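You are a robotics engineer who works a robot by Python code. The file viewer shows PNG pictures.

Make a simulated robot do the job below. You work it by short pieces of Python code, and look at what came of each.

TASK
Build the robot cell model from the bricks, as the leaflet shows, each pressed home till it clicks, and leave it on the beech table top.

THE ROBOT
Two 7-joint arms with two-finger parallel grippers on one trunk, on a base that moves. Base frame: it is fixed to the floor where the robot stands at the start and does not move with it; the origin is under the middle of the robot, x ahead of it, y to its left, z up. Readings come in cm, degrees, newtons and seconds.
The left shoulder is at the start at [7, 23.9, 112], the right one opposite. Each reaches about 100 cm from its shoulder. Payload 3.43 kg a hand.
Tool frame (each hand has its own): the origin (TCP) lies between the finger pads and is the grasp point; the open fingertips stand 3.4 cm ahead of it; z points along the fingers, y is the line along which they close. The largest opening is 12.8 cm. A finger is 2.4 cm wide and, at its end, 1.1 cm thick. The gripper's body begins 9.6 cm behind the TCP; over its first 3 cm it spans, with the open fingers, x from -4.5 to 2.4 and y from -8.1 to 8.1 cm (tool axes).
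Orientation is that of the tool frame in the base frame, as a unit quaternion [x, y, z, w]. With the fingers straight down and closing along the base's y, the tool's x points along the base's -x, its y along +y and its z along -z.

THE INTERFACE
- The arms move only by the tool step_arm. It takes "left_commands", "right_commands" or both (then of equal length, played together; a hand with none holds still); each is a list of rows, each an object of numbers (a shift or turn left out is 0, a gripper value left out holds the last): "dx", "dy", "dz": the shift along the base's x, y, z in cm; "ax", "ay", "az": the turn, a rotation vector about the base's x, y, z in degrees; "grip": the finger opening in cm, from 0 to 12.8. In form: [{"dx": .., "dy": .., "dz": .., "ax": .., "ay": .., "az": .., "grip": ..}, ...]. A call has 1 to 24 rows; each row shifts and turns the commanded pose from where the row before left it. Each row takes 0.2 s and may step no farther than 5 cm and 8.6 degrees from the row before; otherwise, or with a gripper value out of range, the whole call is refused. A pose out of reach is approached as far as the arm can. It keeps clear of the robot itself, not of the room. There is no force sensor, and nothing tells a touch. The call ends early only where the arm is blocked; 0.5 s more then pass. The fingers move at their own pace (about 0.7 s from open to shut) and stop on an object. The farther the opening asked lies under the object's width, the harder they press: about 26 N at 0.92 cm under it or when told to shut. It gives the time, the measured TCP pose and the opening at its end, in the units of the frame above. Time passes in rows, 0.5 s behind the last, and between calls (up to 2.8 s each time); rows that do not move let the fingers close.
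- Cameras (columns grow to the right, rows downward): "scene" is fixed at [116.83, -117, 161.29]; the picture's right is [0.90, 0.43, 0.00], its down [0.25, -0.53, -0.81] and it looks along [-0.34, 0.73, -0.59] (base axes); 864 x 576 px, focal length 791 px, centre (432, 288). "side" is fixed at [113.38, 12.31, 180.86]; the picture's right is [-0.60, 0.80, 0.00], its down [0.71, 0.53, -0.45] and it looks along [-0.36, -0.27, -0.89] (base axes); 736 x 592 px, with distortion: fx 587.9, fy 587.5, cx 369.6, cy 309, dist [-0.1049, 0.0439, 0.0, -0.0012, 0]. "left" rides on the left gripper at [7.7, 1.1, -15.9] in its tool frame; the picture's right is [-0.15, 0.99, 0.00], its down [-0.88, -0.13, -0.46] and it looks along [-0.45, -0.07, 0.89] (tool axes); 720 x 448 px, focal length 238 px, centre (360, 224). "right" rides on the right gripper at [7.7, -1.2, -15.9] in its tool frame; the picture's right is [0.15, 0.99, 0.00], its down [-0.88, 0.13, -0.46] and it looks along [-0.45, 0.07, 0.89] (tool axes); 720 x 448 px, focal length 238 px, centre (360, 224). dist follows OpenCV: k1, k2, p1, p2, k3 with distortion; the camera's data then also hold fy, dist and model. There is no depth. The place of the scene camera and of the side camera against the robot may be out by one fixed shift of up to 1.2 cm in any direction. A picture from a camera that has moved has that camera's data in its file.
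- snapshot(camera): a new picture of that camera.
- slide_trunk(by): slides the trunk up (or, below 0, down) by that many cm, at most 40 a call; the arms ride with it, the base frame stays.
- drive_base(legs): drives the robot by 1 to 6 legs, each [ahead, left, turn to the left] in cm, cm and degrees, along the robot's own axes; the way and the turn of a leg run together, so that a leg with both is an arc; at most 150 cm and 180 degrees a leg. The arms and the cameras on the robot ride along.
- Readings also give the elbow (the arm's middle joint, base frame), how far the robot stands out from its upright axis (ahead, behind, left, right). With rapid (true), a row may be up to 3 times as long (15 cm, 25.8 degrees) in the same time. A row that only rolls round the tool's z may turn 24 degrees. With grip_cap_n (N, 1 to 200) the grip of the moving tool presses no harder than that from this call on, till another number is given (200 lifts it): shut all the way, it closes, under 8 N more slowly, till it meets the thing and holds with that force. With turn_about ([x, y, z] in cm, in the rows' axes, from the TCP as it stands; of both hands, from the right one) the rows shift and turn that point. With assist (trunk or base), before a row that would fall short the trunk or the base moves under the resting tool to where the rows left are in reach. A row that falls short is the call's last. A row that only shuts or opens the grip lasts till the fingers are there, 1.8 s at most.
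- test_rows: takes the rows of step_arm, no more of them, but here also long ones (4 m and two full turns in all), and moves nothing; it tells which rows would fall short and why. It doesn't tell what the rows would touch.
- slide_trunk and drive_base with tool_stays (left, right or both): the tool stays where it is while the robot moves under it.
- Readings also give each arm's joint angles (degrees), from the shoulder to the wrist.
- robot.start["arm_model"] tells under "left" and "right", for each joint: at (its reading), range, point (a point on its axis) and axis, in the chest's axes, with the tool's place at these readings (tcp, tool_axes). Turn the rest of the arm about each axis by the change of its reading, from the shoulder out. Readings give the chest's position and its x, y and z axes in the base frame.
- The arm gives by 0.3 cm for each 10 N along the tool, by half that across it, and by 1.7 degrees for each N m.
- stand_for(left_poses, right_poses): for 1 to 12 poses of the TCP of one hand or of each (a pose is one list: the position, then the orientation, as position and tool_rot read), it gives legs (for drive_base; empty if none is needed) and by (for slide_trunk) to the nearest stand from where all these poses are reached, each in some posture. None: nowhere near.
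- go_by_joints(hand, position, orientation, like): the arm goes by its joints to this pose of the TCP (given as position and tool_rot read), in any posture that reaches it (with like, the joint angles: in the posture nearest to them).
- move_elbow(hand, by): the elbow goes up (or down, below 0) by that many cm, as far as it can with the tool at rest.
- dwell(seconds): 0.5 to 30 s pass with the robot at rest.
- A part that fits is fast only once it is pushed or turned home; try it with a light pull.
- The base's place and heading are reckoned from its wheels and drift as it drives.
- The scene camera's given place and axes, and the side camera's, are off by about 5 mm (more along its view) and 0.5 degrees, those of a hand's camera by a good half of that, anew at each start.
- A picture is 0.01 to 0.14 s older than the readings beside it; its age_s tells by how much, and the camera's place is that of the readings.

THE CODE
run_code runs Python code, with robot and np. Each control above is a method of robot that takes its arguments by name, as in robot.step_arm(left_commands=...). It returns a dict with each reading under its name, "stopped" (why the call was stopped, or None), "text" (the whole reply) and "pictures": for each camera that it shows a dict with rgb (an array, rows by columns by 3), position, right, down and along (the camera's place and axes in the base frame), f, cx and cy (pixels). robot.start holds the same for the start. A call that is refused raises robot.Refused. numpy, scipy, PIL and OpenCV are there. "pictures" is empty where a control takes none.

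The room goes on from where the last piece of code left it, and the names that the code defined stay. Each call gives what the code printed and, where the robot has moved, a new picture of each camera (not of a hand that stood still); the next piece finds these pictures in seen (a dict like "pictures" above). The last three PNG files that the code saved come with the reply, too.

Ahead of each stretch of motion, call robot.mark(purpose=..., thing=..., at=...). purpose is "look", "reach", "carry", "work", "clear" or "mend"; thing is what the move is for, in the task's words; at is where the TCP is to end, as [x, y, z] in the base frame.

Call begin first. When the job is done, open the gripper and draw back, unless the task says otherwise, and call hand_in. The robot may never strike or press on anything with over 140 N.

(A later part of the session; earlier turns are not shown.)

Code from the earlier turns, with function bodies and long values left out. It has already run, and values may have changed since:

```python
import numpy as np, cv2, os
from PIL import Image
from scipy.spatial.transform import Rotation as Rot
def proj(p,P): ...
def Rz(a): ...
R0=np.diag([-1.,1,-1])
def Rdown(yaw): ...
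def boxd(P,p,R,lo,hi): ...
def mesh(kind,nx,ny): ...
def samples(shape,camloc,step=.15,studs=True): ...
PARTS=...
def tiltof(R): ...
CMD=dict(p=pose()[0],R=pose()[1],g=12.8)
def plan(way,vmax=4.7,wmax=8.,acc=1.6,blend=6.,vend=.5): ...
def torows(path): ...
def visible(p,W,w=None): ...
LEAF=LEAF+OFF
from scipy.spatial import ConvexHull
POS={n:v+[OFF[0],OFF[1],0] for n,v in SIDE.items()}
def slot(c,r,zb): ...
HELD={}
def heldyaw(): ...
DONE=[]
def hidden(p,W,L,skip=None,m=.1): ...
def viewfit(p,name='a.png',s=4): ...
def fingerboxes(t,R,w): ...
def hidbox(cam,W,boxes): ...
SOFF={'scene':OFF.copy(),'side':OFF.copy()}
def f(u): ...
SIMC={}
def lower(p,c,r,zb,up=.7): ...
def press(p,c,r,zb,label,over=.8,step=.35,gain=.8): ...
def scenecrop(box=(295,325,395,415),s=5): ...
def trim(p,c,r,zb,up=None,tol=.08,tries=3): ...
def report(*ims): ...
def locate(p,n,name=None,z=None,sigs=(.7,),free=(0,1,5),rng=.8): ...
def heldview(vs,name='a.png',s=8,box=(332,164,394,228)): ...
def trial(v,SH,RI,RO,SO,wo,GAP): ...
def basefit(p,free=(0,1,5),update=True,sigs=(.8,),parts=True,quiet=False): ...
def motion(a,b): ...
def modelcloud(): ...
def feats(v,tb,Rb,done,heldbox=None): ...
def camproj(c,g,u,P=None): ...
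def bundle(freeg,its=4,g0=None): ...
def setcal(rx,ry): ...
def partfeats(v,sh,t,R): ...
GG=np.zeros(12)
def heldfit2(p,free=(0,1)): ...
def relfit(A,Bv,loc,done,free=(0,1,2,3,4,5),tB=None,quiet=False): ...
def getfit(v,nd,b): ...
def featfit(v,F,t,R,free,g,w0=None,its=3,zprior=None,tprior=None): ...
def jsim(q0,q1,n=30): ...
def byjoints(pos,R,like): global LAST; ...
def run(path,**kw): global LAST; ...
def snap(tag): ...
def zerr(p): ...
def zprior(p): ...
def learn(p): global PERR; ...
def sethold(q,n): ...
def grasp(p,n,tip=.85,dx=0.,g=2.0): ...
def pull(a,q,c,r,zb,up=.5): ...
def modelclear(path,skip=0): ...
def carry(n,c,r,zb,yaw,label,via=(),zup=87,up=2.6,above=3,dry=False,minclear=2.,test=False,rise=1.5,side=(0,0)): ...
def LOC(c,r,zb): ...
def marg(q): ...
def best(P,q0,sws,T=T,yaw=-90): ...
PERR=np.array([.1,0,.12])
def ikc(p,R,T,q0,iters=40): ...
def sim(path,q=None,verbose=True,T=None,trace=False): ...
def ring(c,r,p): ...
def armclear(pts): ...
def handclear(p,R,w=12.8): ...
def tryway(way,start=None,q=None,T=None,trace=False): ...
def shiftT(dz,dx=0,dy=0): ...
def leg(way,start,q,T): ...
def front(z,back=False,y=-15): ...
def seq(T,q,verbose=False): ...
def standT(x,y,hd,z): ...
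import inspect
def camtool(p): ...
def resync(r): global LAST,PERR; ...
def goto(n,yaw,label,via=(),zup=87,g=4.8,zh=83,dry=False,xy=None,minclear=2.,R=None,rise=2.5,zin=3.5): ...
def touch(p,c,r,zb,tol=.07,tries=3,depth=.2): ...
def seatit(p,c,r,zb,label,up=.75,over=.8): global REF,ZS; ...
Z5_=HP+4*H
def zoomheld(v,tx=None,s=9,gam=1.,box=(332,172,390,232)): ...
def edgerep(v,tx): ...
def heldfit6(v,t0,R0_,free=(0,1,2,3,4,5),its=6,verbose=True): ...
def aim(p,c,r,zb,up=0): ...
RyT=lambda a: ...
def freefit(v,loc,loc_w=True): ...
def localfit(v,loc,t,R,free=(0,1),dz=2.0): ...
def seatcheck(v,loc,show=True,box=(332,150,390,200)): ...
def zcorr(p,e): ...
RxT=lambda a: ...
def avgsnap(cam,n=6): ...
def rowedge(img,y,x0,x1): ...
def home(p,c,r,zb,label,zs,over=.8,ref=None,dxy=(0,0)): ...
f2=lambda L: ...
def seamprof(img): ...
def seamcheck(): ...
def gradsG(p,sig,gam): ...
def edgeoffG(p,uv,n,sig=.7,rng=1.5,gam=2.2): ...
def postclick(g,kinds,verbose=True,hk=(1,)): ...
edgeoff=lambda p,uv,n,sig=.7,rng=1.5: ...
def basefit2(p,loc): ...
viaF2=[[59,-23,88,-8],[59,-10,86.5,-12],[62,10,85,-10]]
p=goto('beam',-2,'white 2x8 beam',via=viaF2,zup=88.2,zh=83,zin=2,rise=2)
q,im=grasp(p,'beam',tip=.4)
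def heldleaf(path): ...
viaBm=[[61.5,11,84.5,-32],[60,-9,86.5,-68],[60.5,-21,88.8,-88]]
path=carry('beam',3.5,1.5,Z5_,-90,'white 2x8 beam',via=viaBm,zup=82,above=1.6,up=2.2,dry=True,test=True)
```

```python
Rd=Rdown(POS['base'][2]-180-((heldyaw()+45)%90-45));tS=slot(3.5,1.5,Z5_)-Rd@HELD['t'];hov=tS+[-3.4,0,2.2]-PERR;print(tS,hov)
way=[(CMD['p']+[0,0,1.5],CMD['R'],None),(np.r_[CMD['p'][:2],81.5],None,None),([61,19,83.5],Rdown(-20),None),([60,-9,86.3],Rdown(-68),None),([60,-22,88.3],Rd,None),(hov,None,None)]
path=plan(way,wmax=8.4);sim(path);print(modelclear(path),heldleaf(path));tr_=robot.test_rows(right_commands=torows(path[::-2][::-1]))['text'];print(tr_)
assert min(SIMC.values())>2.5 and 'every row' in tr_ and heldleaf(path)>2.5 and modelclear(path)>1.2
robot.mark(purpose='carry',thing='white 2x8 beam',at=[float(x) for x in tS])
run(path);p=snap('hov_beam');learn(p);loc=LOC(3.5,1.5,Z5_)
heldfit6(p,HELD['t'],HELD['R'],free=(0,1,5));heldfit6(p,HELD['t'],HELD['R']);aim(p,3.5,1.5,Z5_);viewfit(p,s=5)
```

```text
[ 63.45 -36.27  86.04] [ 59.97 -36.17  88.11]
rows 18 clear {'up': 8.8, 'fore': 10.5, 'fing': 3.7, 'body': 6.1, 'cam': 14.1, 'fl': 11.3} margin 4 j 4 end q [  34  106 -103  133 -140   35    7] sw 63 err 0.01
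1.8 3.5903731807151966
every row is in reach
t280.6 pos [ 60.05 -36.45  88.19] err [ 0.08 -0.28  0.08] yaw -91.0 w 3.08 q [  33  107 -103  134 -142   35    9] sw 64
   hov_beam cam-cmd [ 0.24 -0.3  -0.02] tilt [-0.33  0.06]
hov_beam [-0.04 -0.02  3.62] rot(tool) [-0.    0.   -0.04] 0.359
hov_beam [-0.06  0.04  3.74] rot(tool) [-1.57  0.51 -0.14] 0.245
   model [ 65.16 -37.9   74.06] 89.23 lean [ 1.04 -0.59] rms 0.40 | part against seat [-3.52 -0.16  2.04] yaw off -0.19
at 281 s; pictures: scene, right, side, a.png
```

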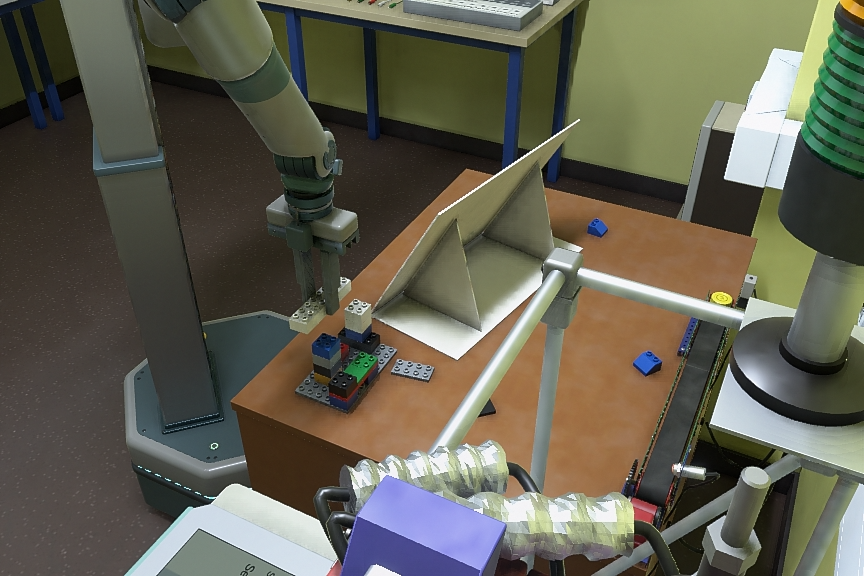

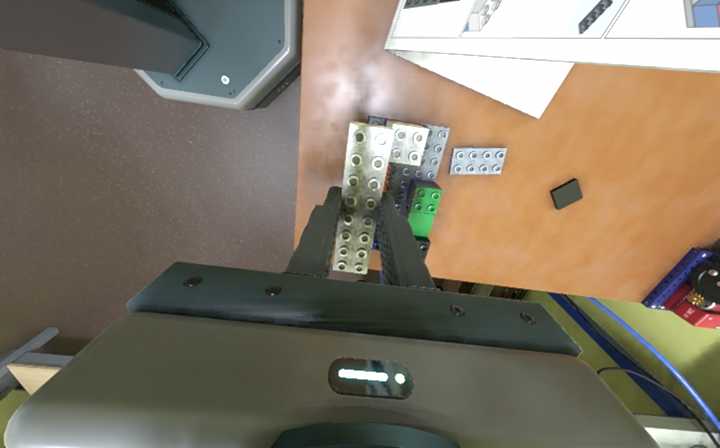

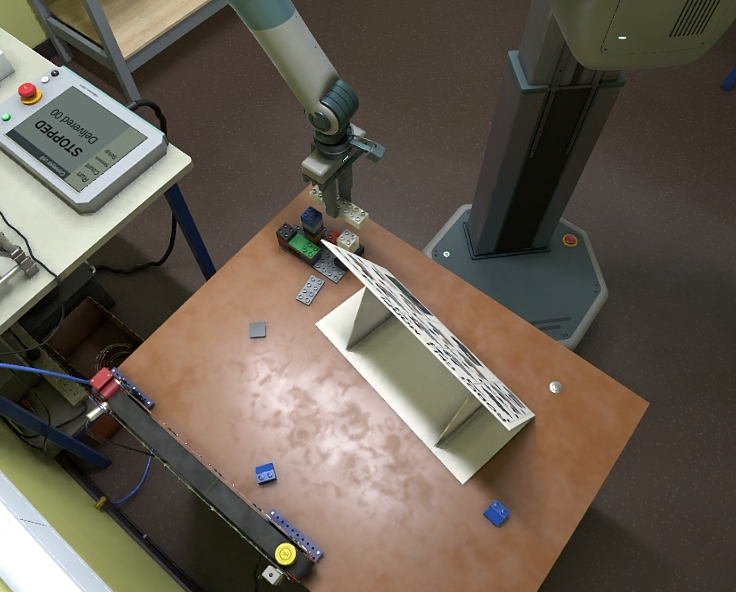

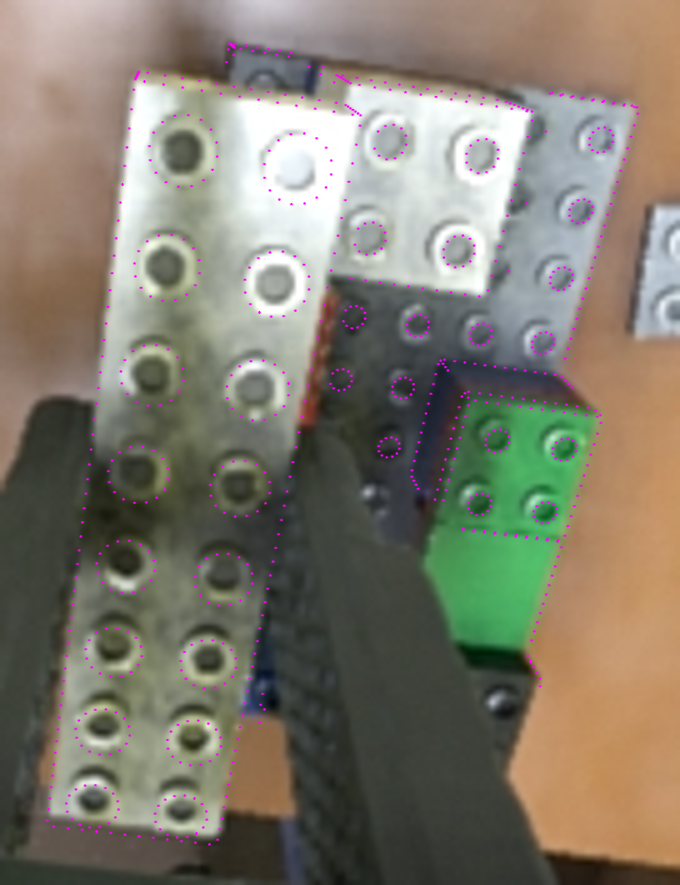

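```python
PREF=p
th,Rh,s=heldfit6(p,HELD['t'],HELD['R'],free=(0,1,2,4,5));HELD['t']=th.copy();HELD['R']=Rh.copy();HELD['L']=RxT(.6);print(HELD['t'],heldyaw(),tiltof(Rdown(-90)@HELD['L']))
def heldbox(v): return ('held',PARTS[HELD['n']][0],v['t']+v['R']@HELD['t'],v['R']@HELD['R'])
def relfit2(A,Bv,loc,slean=(.15,.15),sz=.12,lean0=(0,0),quiet=False):
    """track the model from view A to view B on the features seen in both; the lean is held near A's"""
    tA,RA=A['fit3'];F=feats(A,tA,RA,DONE,heldbox(A));W=F[0]@RA.T+tA
    L=[(n,sh,tA+RA@t,RA@Rz(a)) for n,sh,t,a in DONE]+[heldbox(Bv)];m=visible(Bv,W)&~hidden(Bv,W+.3*(Bv['position']-W)/np.linalg.norm(Bv['position']-W,axis=1)[:,None]*2,L,m=.02)&~hidden(Bv,W,L[-1:],m=.25)
    F=[a[m] for a in F]
    def meas(c,u):
        uv=camproj(c,GG,u);tt=camproj(c,GG,u,F[0]+.02*F[1])-uv;tt/=np.linalg.norm(tt,axis=1)[:,None];return uv,np.stack([tt[:,1],-tt[:,0]],1)
    uvA,nA=meas(dict(v=A,t=tA,R=RA,F=F),np.zeros(6));dA,gA,okA=edgeoff(A,uvA,nA,rng=1.2);cB=dict(v=Bv,t=tA,R=RA,F=F)
    best=None
    for u0 in [(x,y) for x in(-.15,0,.15) for y in(-.15,0,.15)]:
        u=np.r_[u0,0,-lean0[1],lean0[0],0.];pr=np.r_[0,0,0,-lean0[1],lean0[0],0.];Wp=np.array([0,0,1/sz**2,1/slean[1]**2,1/slean[0]**2,0])
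        for it in range(7):
            uv,n=meas(cB,u);d,gB,ok=edgeoff(Bv,uv+dA[:,None]*n,n,rng=1.5 if it<4 else .8);e=uv+d[:,None]*n
            res=lambda u:((camproj(cB,GG,u)-e)*n).sum(1);r0=res(u);J=np.stack([(res(u+np.eye(6)[k]*1e-4)-r0)/1e-4 for k in range(6)],1)
            w=(ok*okA*np.minimum(np.minimum(gA,gB)/20,1))**2/(1+(r0/.2)**2);Hs=J.T@(J*w[:,None])/.35**2+np.diag(Wp);u=u+np.linalg.solve(Hs,-J.T@(w*r0)/.35**2-Wp*(u-pr))
        if best is None or w.sum()>best[0]: best=(w.sum(),u,np.sqrt((w*r0**2).sum()/w.sum()),np.sqrt(np.diag(np.linalg.inv(Hs))))
    _,u,rms,sd=best;t=tA+u[:3];R=Rot.from_rotvec(np.radians(u[3:])).as_matrix()@RA
    d=Bv['t']+Bv['R']@HELD['t']-(t+R@loc);M=R.T@Bv['R']@HELD['R'];dy=(np.degrees(np.arctan2(M[1,0]-M[0,1],M[0,0]+M[1,1]))+45)%90-45
    if not quiet: print(f"   {Bv['tag']}: n {m.sum()} u",u,'sd',sd,'rms',round(rms,2),'\n      part against seat',d,'yaw off',round(dy,2))
    return t,R,d,dy,(F[0]@R.T+t)[F[3]!=2]
p.pop('d');a,R=aim(p,3.5,1.5,Z5_,.72)
path=plan([(a+[-.3,0,.9],R,None),(a+[0,0,.5],None,None),(a,None,None)],vmax=1.3,vend=.25);sim(path);print(modelclear(path))
run(path);p=snap('low');t,Rm,d,dy,W=relfit2(PREF,p,loc);p['fit3']=(t,Rm);p['basepts']=W;relfit2(PREF,p,loc,slean=(2,2));heldfit6(p,HELD['t'],HELD['R'],free=(0,1,5));viewfit(p,s=5)
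```

```text
hov_beam [-0.09  0.04  3.78] rot(tool) [-1.52  0.03 -0.12] 0.27
[-0.09  0.04  3.78] 0.18767659685196722 [0.6 0. ]
   model [ 65.16 -37.9   74.06] 89.23 lean [ 1.04 -0.59] rms 0.40 | part against seat [-3.46 -0.2   1.88] yaw off -0.07
rows 4 clear {'up': 32.5, 'fore': 13.9, 'fing': 9.4, 'body': 7.3, 'cam': 10.3, 'fl': 10.7} margin 11 j 4 end q [  31  104  -96  128 -131   35    0] sw 59 err 0.01
0.4
t281.8 pos [ 63.38 -36.07  86.89] err [-0.09 -0.11 -0.06] yaw -91.0 w 3.08 q [  31  105  -97  129 -132   34    1] sw 60
   low cam-cmd [ 0.01 -0.31  0.17] tilt [ 0.46 -0.22]
   low: n 287 u [-0.04 -0.02  0.11  0.03  0.03 -0.1 ] sd [0.01 0.01 0.04 0.13 0.13 0.09] rms 0.17 
      part against seat [-0.2   0.03  0.8 ] yaw off -0.03
   low: n 287 u [-0.05 -0.01  0.09  0.53  0.4  -0.09] sd [0.01 0.01 0.05 0.31 0.3  0.1 ] rms 0.17 
      part against seat [-0.25  0.1   0.79] yaw off -0.04
low [-0.09  0.04  3.78] rot(tool) [ 0. -0. -0.] 0.264
at 282 s; pictures: scene, right, side, a.png
```

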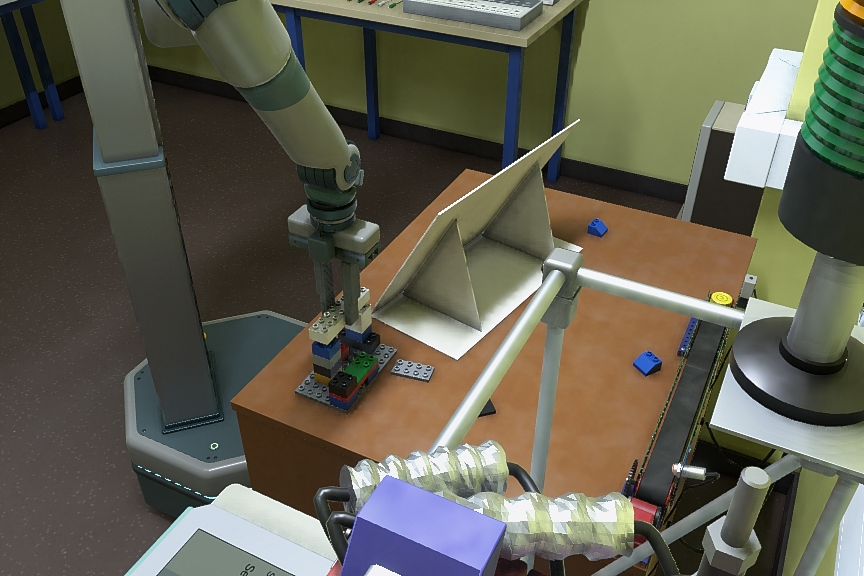

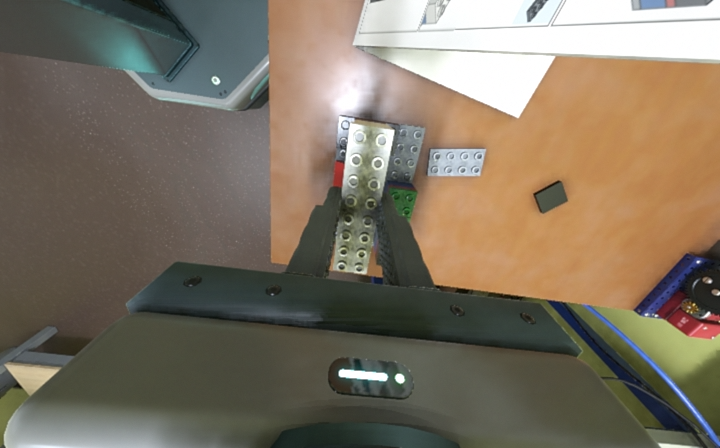

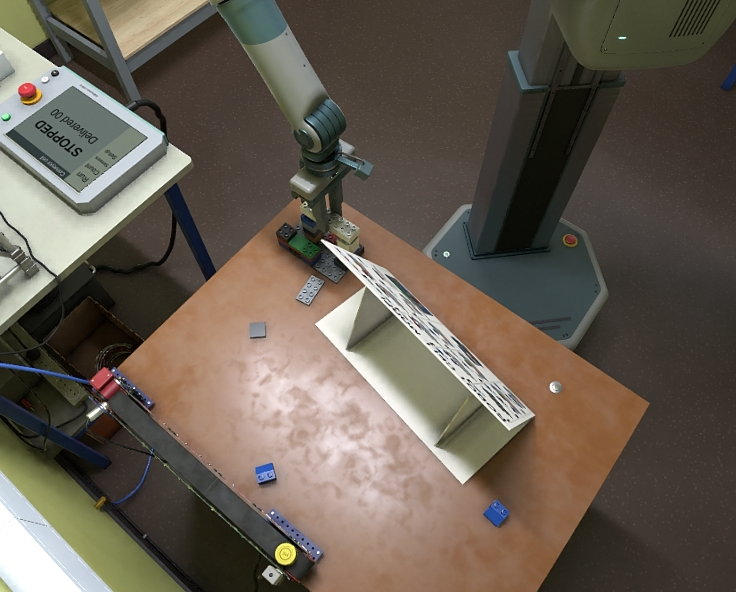

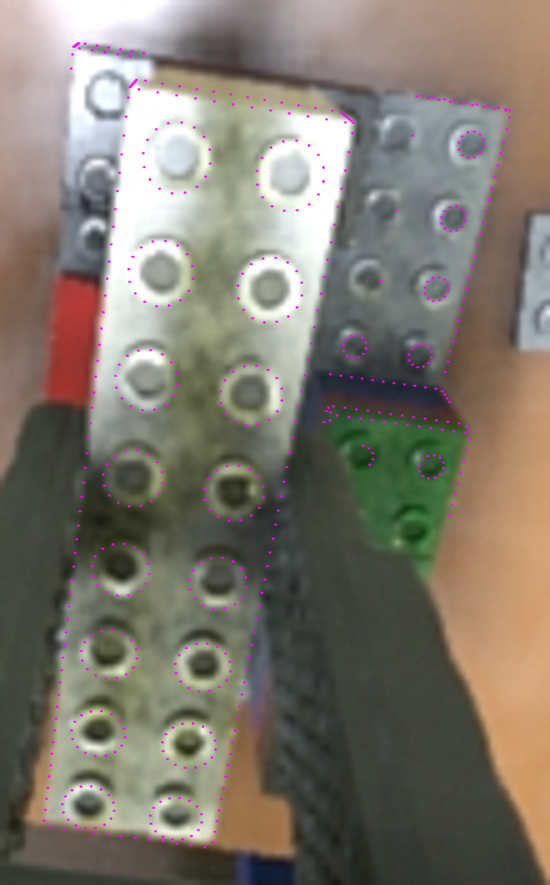

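```python
RHb=R0@Rz(.1)
t_=p['t']+p['R']@np.array([-.09,-.02,3.78]);R_=p['R']@RHb
t2,R2,s=featfit(p,partfeats(p,PARTS['beam'][0],t_,R_),t_,R_,(0,1,2,3,5),GG,its=8);HELD['t']=p['R'].T@(t2-p['t']);HELD['R']=p['R'].T@R2;print(HELD['t'],np.degrees(Rot.from_matrix(HELD['R']@R0.T).as_rotvec()),s)
relfit2(PREF,p,loc)
print(SOFF)
sc_=avgsnap('scene');sd_=avgsnap('side')
a=cv2.resize(sc_['rgb'][280:385,300:385].astype(np.uint8),None,fx=9,fy=9,interpolation=cv2.INTER_CUBIC)
c_=cv2.resize(sd_['rgb'][175:280,285:370].astype(np.uint8),None,fx=9,fy=9,interpolation=cv2.INTER_CUBIC)
Image.fromarray(np.hstack([a,c_])).save('z1.png')
```

```text
[-0.07 -0.01  3.75] [ 0.01  0.39 -0.18] 0.2487777425066782
   low: n 287 u [-0.04 -0.02  0.11  0.03  0.03 -0.1 ] sd [0.01 0.01 0.04 0.13 0.13 0.09] rms 0.17 
      part against seat [-0.25  0.06  0.83] yaw off -0.05
{'scene': array([ 1.15, -0.99, -0.9 ]), 'side': array([ 0.72, -0.9 , -0.9 ])}
at 282 s; pictures: z1.png
```

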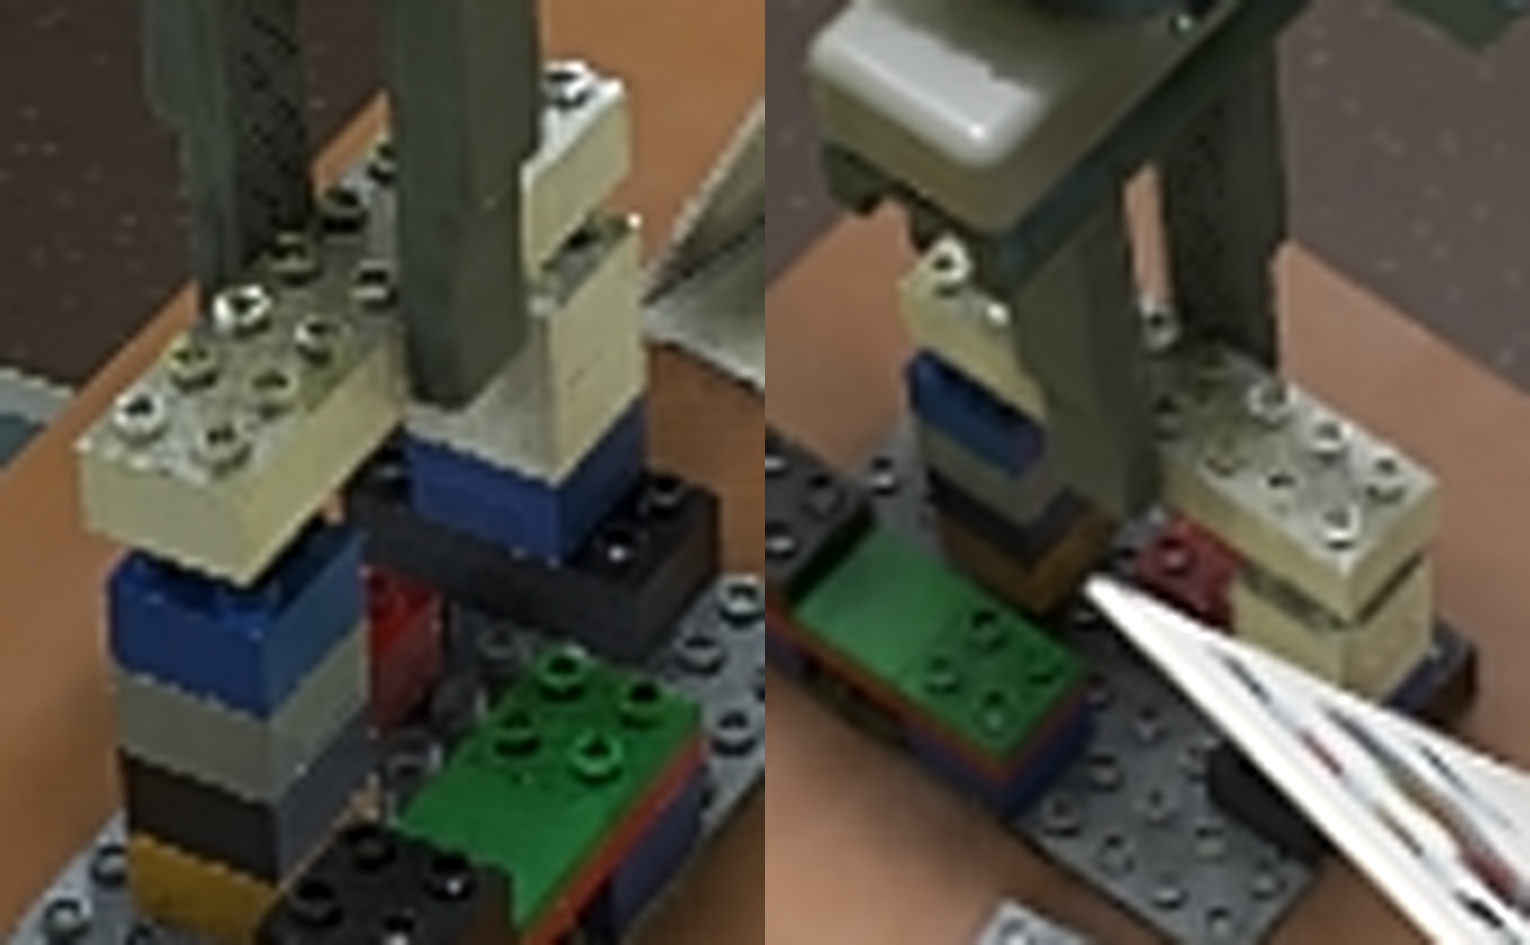

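```python
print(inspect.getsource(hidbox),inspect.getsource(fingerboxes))
def fixedpts(s,parts,L,boxes):
    Ps=[];Ts=[]
    for n,sh,t,R in parts:
        Pm,Tm,K=samples(sh,R.T@(s['position']-t),step=.12,studs=False);W=Pm@R.T+t
        m=~hidden(s,W,L,n,m=.0)&~hidbox(s['position'],W,boxes);Ps.append(W[m]);Ts.append(Tm[m]@R.T)
    return np.vstack(Ps),np.vstack(Ts)
LEAFQ=None
def leafmask(s,uv):
    h=proj(s,LEAF);hull=h[ConvexHull(h).vertices].astype(np.float32);return np.array([cv2.pointPolygonTest(hull,(float(u),float(v)),True)<-3 for u,v in uv])
def fixedcheck(p,tm,Rm,loc,cams=('scene','side'),pics=None,show=True):
    parts=[(n,sh,tm+Rm@t,Rm@Rz(a)) for n,sh,t,a in [('base',PARTS['base'][0],np.zeros(3),0)]+DONE];hb=heldbox(p);L=parts+[hb]
    boxes=fingerboxes(p['t'],p['R'],p['w']+.1);data=[]
    for cam in cams:
        s=dict((pics or {}).get(cam) or avgsnap(cam,4));s['position']=np.array(s['position'],float)+SOFF[cam]
        for k in('right','down','along'): s[k]=np.array(s[k],float)
        W,T=fixedpts(s,parts,L,boxes);uv=proj(s,W);m=leafmask(s,uv) if cam=='side' else np.ones(len(W),bool);W,T=W[m],T[m];uv=uv[m];c0=proj(s,tm+Rm@loc)[0]
        tt=proj(s,W+.02*T)-uv;tt/=np.linalg.norm(tt,axis=1)[:,None];n=np.stack([tt[:,1],-tt[:,0]],1)
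        def warp(uv,a,c0=c0): d=uv-c0;return uv+a[:2]+a[2]*d*.01+a[3]*.01*np.c_[-d[:,1],d[:,0]]
        best=max((np.sqrt(edgeoff(s,uv[::3]+[dx,dy],n[::3],rng=.2)[1]).sum(),dx,dy) for dx in np.arange(-5,5.1,.5) for dy in np.arange(-5,5.1,.5));a=np.r_[best[1:],0,0.]
        w0=.3+np.exp(-((W-(tm+Rm@loc))[:,2]/3)**2)
        for it in range(6):
            q=warp(uv,a);d,g,ok=edgeoff(s,q,n,rng=1.2);J=np.stack([((warp(uv,a+np.eye(4)[k])-q)*n).sum(1) for k in range(4)],1);w=w0*(ok*np.minimum(g/15,1))**2/(1+(d/.4)**2)
            a=a+np.linalg.solve(J.T@(J*w[:,None])+np.diag([0,0,1,1]),J.T@(w*d)-np.r_[0,0,a[2:]])
        Wh,Th=fixedpts(s,[hb],L,boxes)
        if cam=='side': m=leafmask(s,proj(s,Wh));Wh,Th=Wh[m],Th[m]
        data.append((s,a,warp,Wh,Th,warp(uv,a)))
    u=np.zeros(4);c=hb[2];mv=lambda W,u:(W-c)@Rz(u[3]).T+c+u[:3]
    for it in range(8):
        Hs=np.diag([1,1,1,1.])*.3;b=-.3*u
        for s,a,warp,Wh,Th,_ in data:
            q=warp(proj(s,mv(Wh,u)),a);tt=warp(proj(s,mv(Wh+.02*Th,u)),a)-q;tt/=np.linalg.norm(tt,axis=1)[:,None];n=np.stack([tt[:,1],-tt[:,0]],1)
            d,g,ok=edgeoff(s,q,n,rng=1.2);J=np.stack([((warp(proj(s,mv(Wh,u+np.eye(4)[k]*.01)),a)-q)*n).sum(1)/.01 for k in range(4)],1);w=(ok*np.minimum(g/15,1))**2/(1+(d/.4)**2)
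            w=w*np.where(np.abs(Th[:,2])>.9,3,1);Hs+=J.T@(J*w[:,None]);b+=J.T@(w*d)
        u=u+np.linalg.solve(Hs,b)
    d=c+u[:3]-(tm+Rm@loc);print('   fixed cameras: change',u,'-> part against seat',d,'warps',[x[1] for x in data])
    if show:
        ims=[]
        for s,a,warp,Wh,Th,um in data:
            q=warp(proj(s,mv(Wh,u)),a);x0,y0=np.floor(q.mean(0)-[42,36]).astype(int);k=9
            im=cv2.resize(s['rgb'][y0:y0+90,x0:x0+85].astype(np.uint8),None,fx=k,fy=k,interpolation=cv2.INTER_CUBIC)
            for P,col in((um[::2],(255,0,255)),(q[::2],(255,0,0))):
                for x,y in P: cv2.circle(im,(int(((x-x0+.5)*k-.5)*16),int(((y-y0+.5)*k-.5)*16)),14,col,-1,cv2.LINE_AA,4)
            ims.append(im)
        Image.fromarray(np.hstack(ims)).save('z1.png')
    return d,u
t,Rm=p['fit3'];fixedcheck(p,t,Rm,loc,pics=dict(scene=sc_,side=sd_))
```

```text
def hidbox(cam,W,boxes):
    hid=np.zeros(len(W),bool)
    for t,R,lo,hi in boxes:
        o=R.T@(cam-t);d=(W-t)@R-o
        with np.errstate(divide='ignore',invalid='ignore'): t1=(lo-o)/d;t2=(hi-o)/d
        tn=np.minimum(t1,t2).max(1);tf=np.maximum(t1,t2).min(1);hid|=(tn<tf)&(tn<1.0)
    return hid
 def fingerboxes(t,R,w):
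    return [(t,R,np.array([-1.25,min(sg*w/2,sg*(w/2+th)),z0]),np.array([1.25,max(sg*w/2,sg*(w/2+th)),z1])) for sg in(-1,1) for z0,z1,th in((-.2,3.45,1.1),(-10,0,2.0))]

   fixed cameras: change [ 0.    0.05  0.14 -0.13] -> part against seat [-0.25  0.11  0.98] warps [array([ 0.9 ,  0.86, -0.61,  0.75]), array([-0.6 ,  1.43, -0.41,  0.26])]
at 282 s; pictures: z1.png
```

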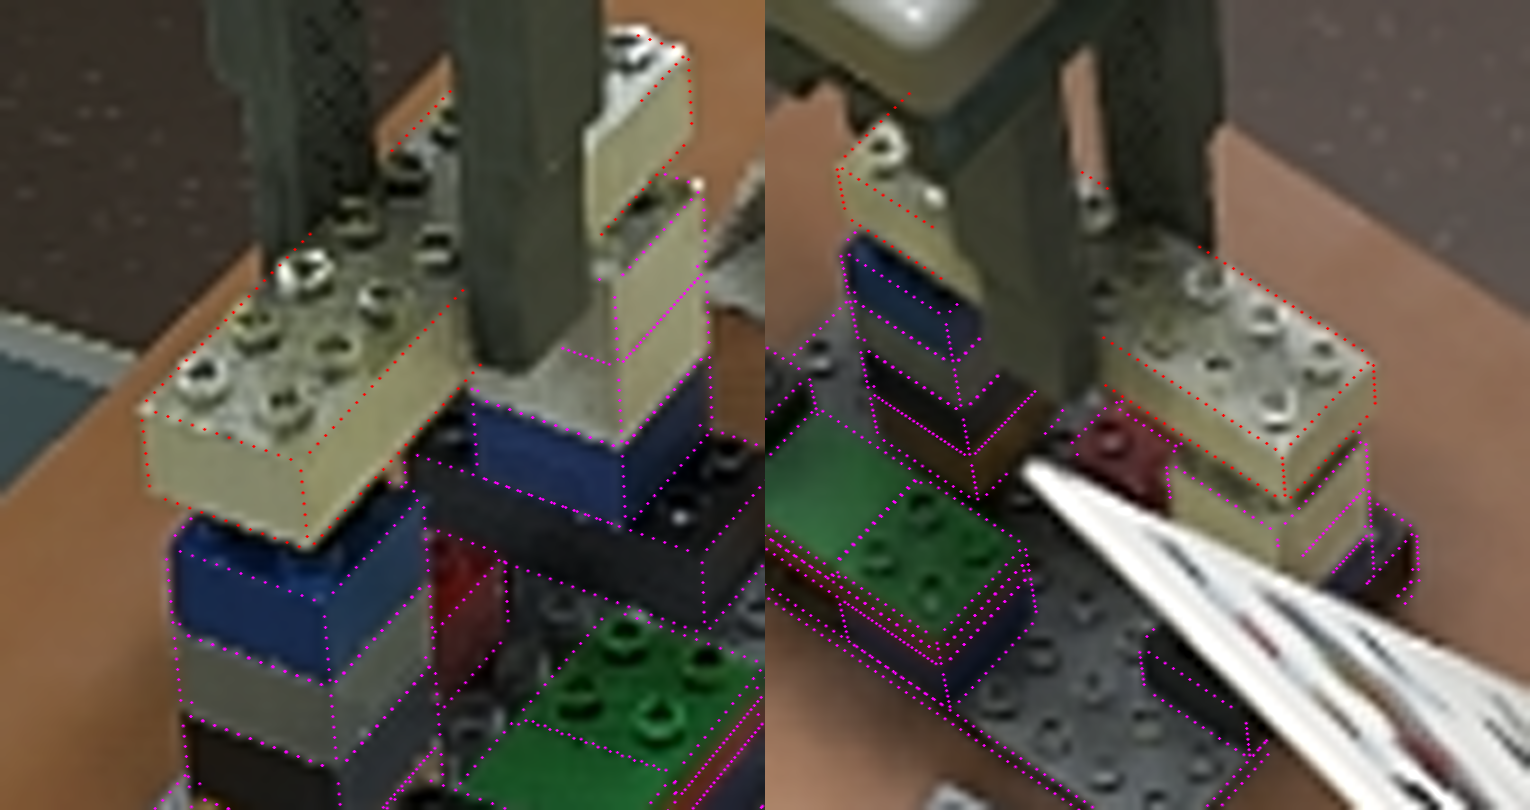

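```python
def measure(tag,ref,loc,slean=(.15,.15),lean0=(0,0)):
    p=snap(tag);t,Rm,d,dy,W=relfit2(ref,p,loc,slean=slean,lean0=lean0);p['fit3']=(t,Rm);p['basepts']=W;d2,u=fixedcheck(p,t,Rm,loc);viewfit(p)
    p['dm']=.5*(d+d2);p['dyaw']=dy+.4*u[3];print('   mean',p['dm'],round(p['dyaw'],2));return p
a=CMD['p']+[.24,-.085,-.26];R=CMD['R'];g=CMD['g']
run([(np.r_[a[:2],a[2]+.15],R,g),(a,R,g)]);p=measure('low',PREF,loc)
```

```text
t283.2 pos [ 63.61 -36.23  86.74] err [-0.1  -0.18  0.05] yaw -91.0 w 3.08 q [  31  105  -97  128 -132   34    1] sw 60
   low cam-cmd [ 0.01 -0.22  0.12] tilt [ 0.33 -0.18]
   low: n 276 u [ 0.02 -0.04  0.03  0.02  0.02 -0.14] sd [0.01 0.01 0.05 0.13 0.13 0.09] rms 0.17 
      part against seat [-0.07  0.07  0.61] yaw off 0.05
   fixed cameras: change [ 0.03  0.04  0.06 -0.23] -> part against seat [-0.04  0.12  0.68] warps [array([ 0.58,  0.25, -0.59,  0.68]), array([-0.4 ,  1.12, -0.44,  0.31])]
   mean [-0.06  0.1   0.64] -0.04
at 283 s; pictures: scene, side, z1.png, a.png
```

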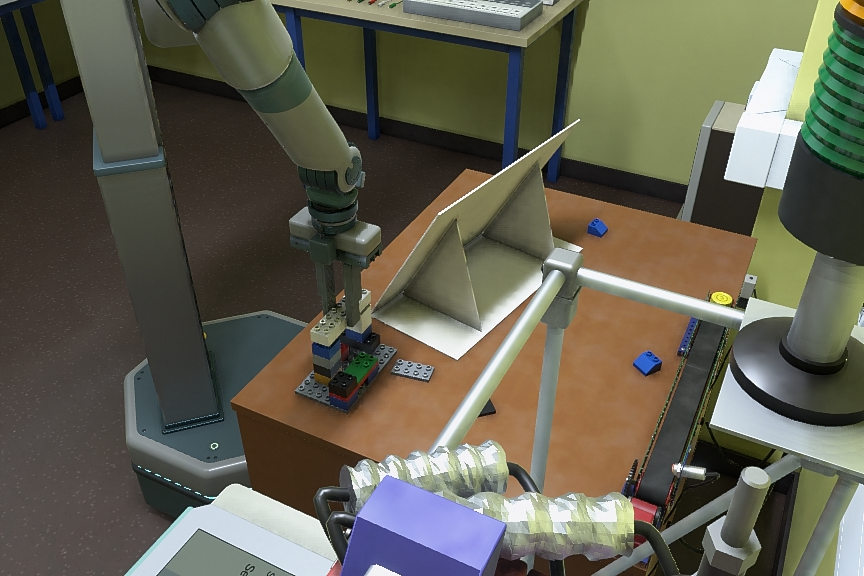

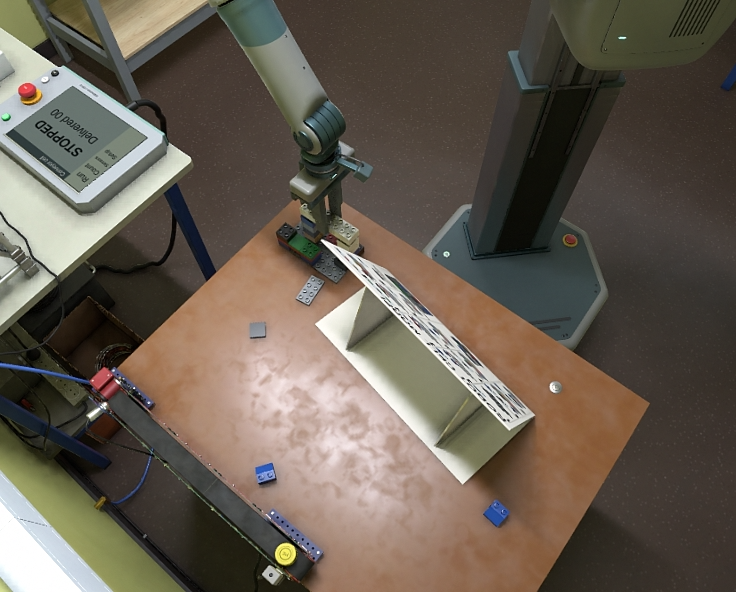

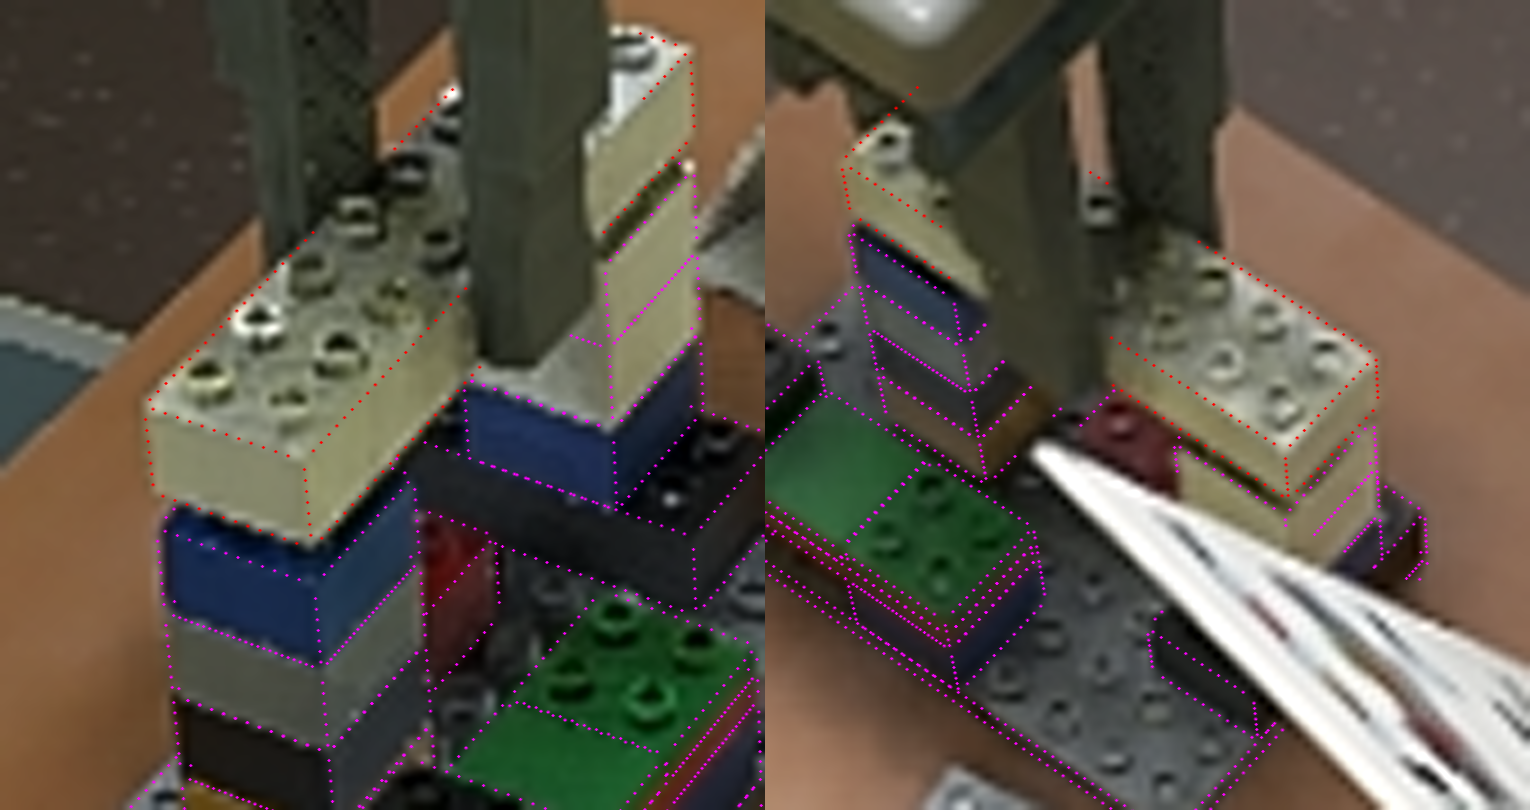

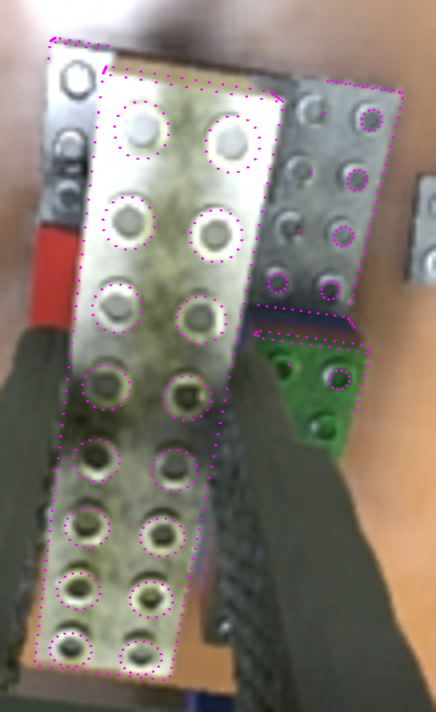

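```python
z0=CMD['p'][2];zs=z0-.64;xy=CMD['p'][:2]+[.055,-.10]
run([(np.r_[xy,z0-.02],R,g),(np.r_[xy,z0-.08],R,g),(np.r_[xy,z0-.22],R,g),(np.r_[xy,zs+.27],R,g)]);p=measure('touch',PREF,loc,slean=(1.5,1.))
```

```text
t284.4 pos [ 63.75 -36.29  86.41] err [-0.01 -0.14  0.09] yaw -91.0 w 3.08 q [  31  104  -97  128 -132   33    0] sw 60
   touch cam-cmd [-0.09 -0.17  0.37] tilt [ 0.51 -0.23]
   touch: n 280 u [-0.15 -0.04  0.03  0.54 -0.02  0.21] sd [0.02 0.01 0.05 0.31 0.31 0.15] rms 0.17 
      part against seat [0.05 0.11 0.48] yaw off -0.36
   fixed cameras: change [ 0.05 -0.08 -0.01  0.11] -> part against seat [0.1  0.03 0.47] warps [array([ 1.82,  0.46, -0.84,  1.63]), array([-0.66,  1.53, -0.27,  0.8 ])]
   mean [0.07 0.07 0.48] -0.31
at 284 s; pictures: scene, side, z1.png, a.png
```

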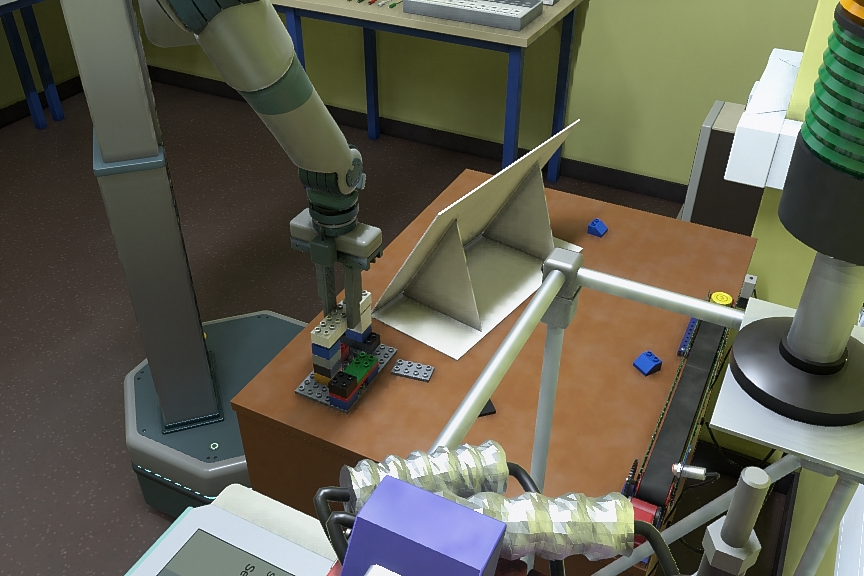

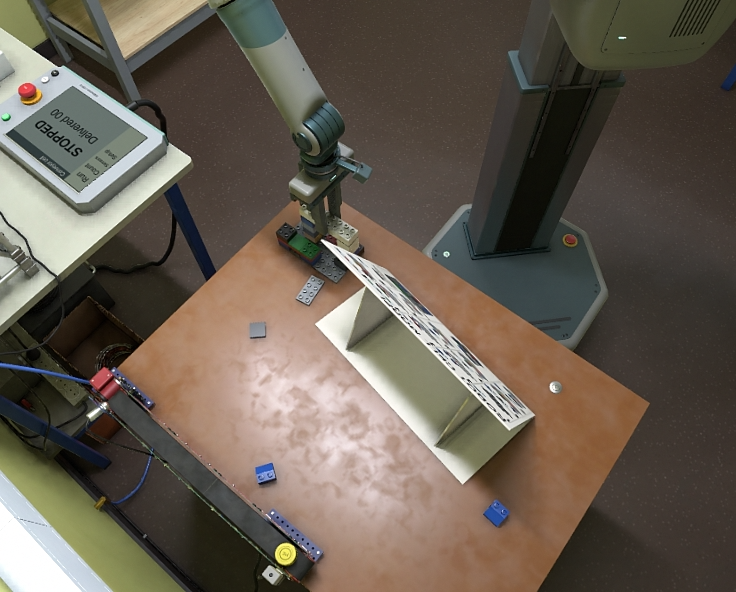

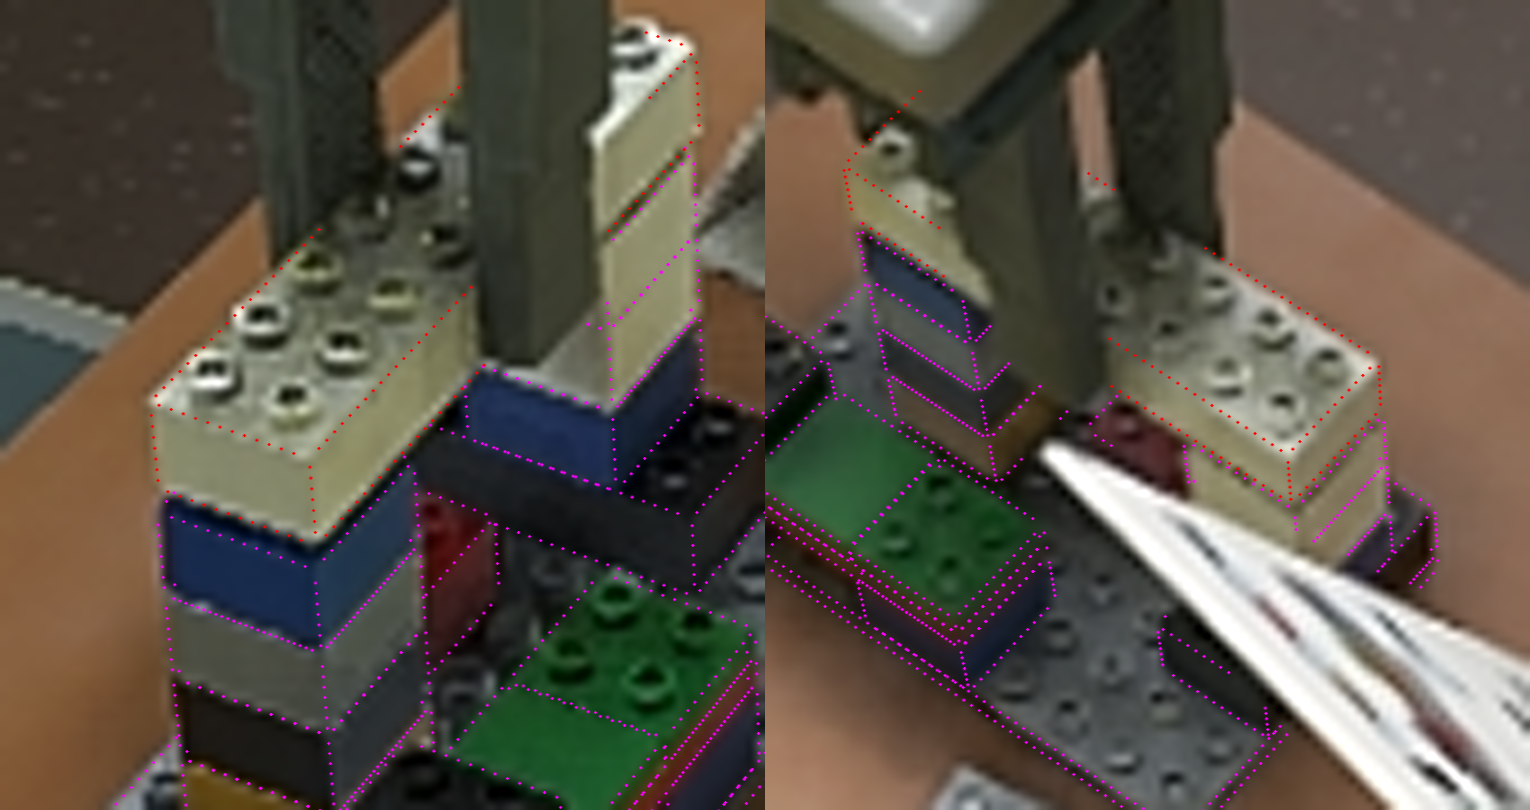

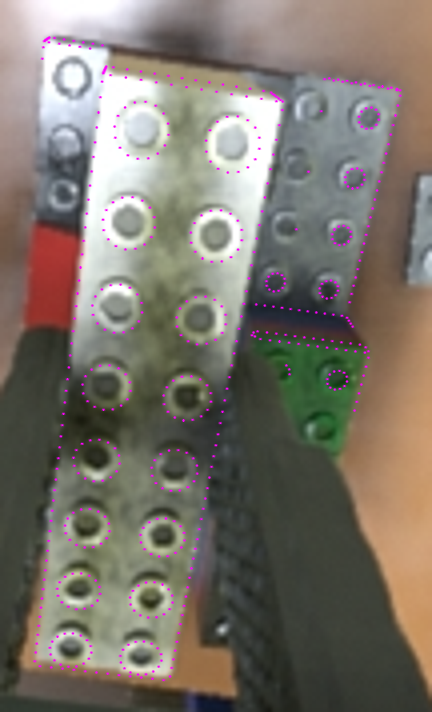

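```python
relfit2(PREF,p,loc,slean=(.3,.15))
xy=CMD['p'][:2]+[-.06,-.04];z0=CMD['p'][2];R=Rz(.25)@R
run([(np.r_[xy,z0+.03],R,g),(np.r_[xy,z0-.05],R,g)]);p=measure('touch',PREF,loc,slean=(.8,.2))
```

```text
touch: n 280 u [-0.15 -0.04  0.07  0.06 -0.03  0.17] sd [0.01 0.01 0.04 0.14 0.22 0.13] rms 0.18 
      part against seat [0.05 0.05 0.46] yaw off -0.31
t284.8 pos [ 63.75 -36.3   86.41] err [ 0.05 -0.11  0.14] yaw -91.0 w 3.08 q [  31  105  -97  128 -132   33    0] sw 60
   touch cam-cmd [-0.03 -0.13  0.42] tilt [ 0.58 -0.25]
   touch: n 280 u [-0.18 -0.01  0.12  0.05 -0.02 -0.12] sd [0.01 0.01 0.05 0.17 0.28 0.11] rms 0.18 
      part against seat [0.07 0.   0.4 ] yaw off -0.01
   fixed cameras: change [ 0.04  0.04  0.08 -0.23] -> part against seat [0.11 0.05 0.48] warps [array([ 1.56,  1.24, -0.64,  0.67]), array([-1.16,  1.68, -0.56, -0.06])]
   mean [0.09 0.03 0.44] -0.11
at 285 s; pictures: scene, side, z1.png, a.png
```

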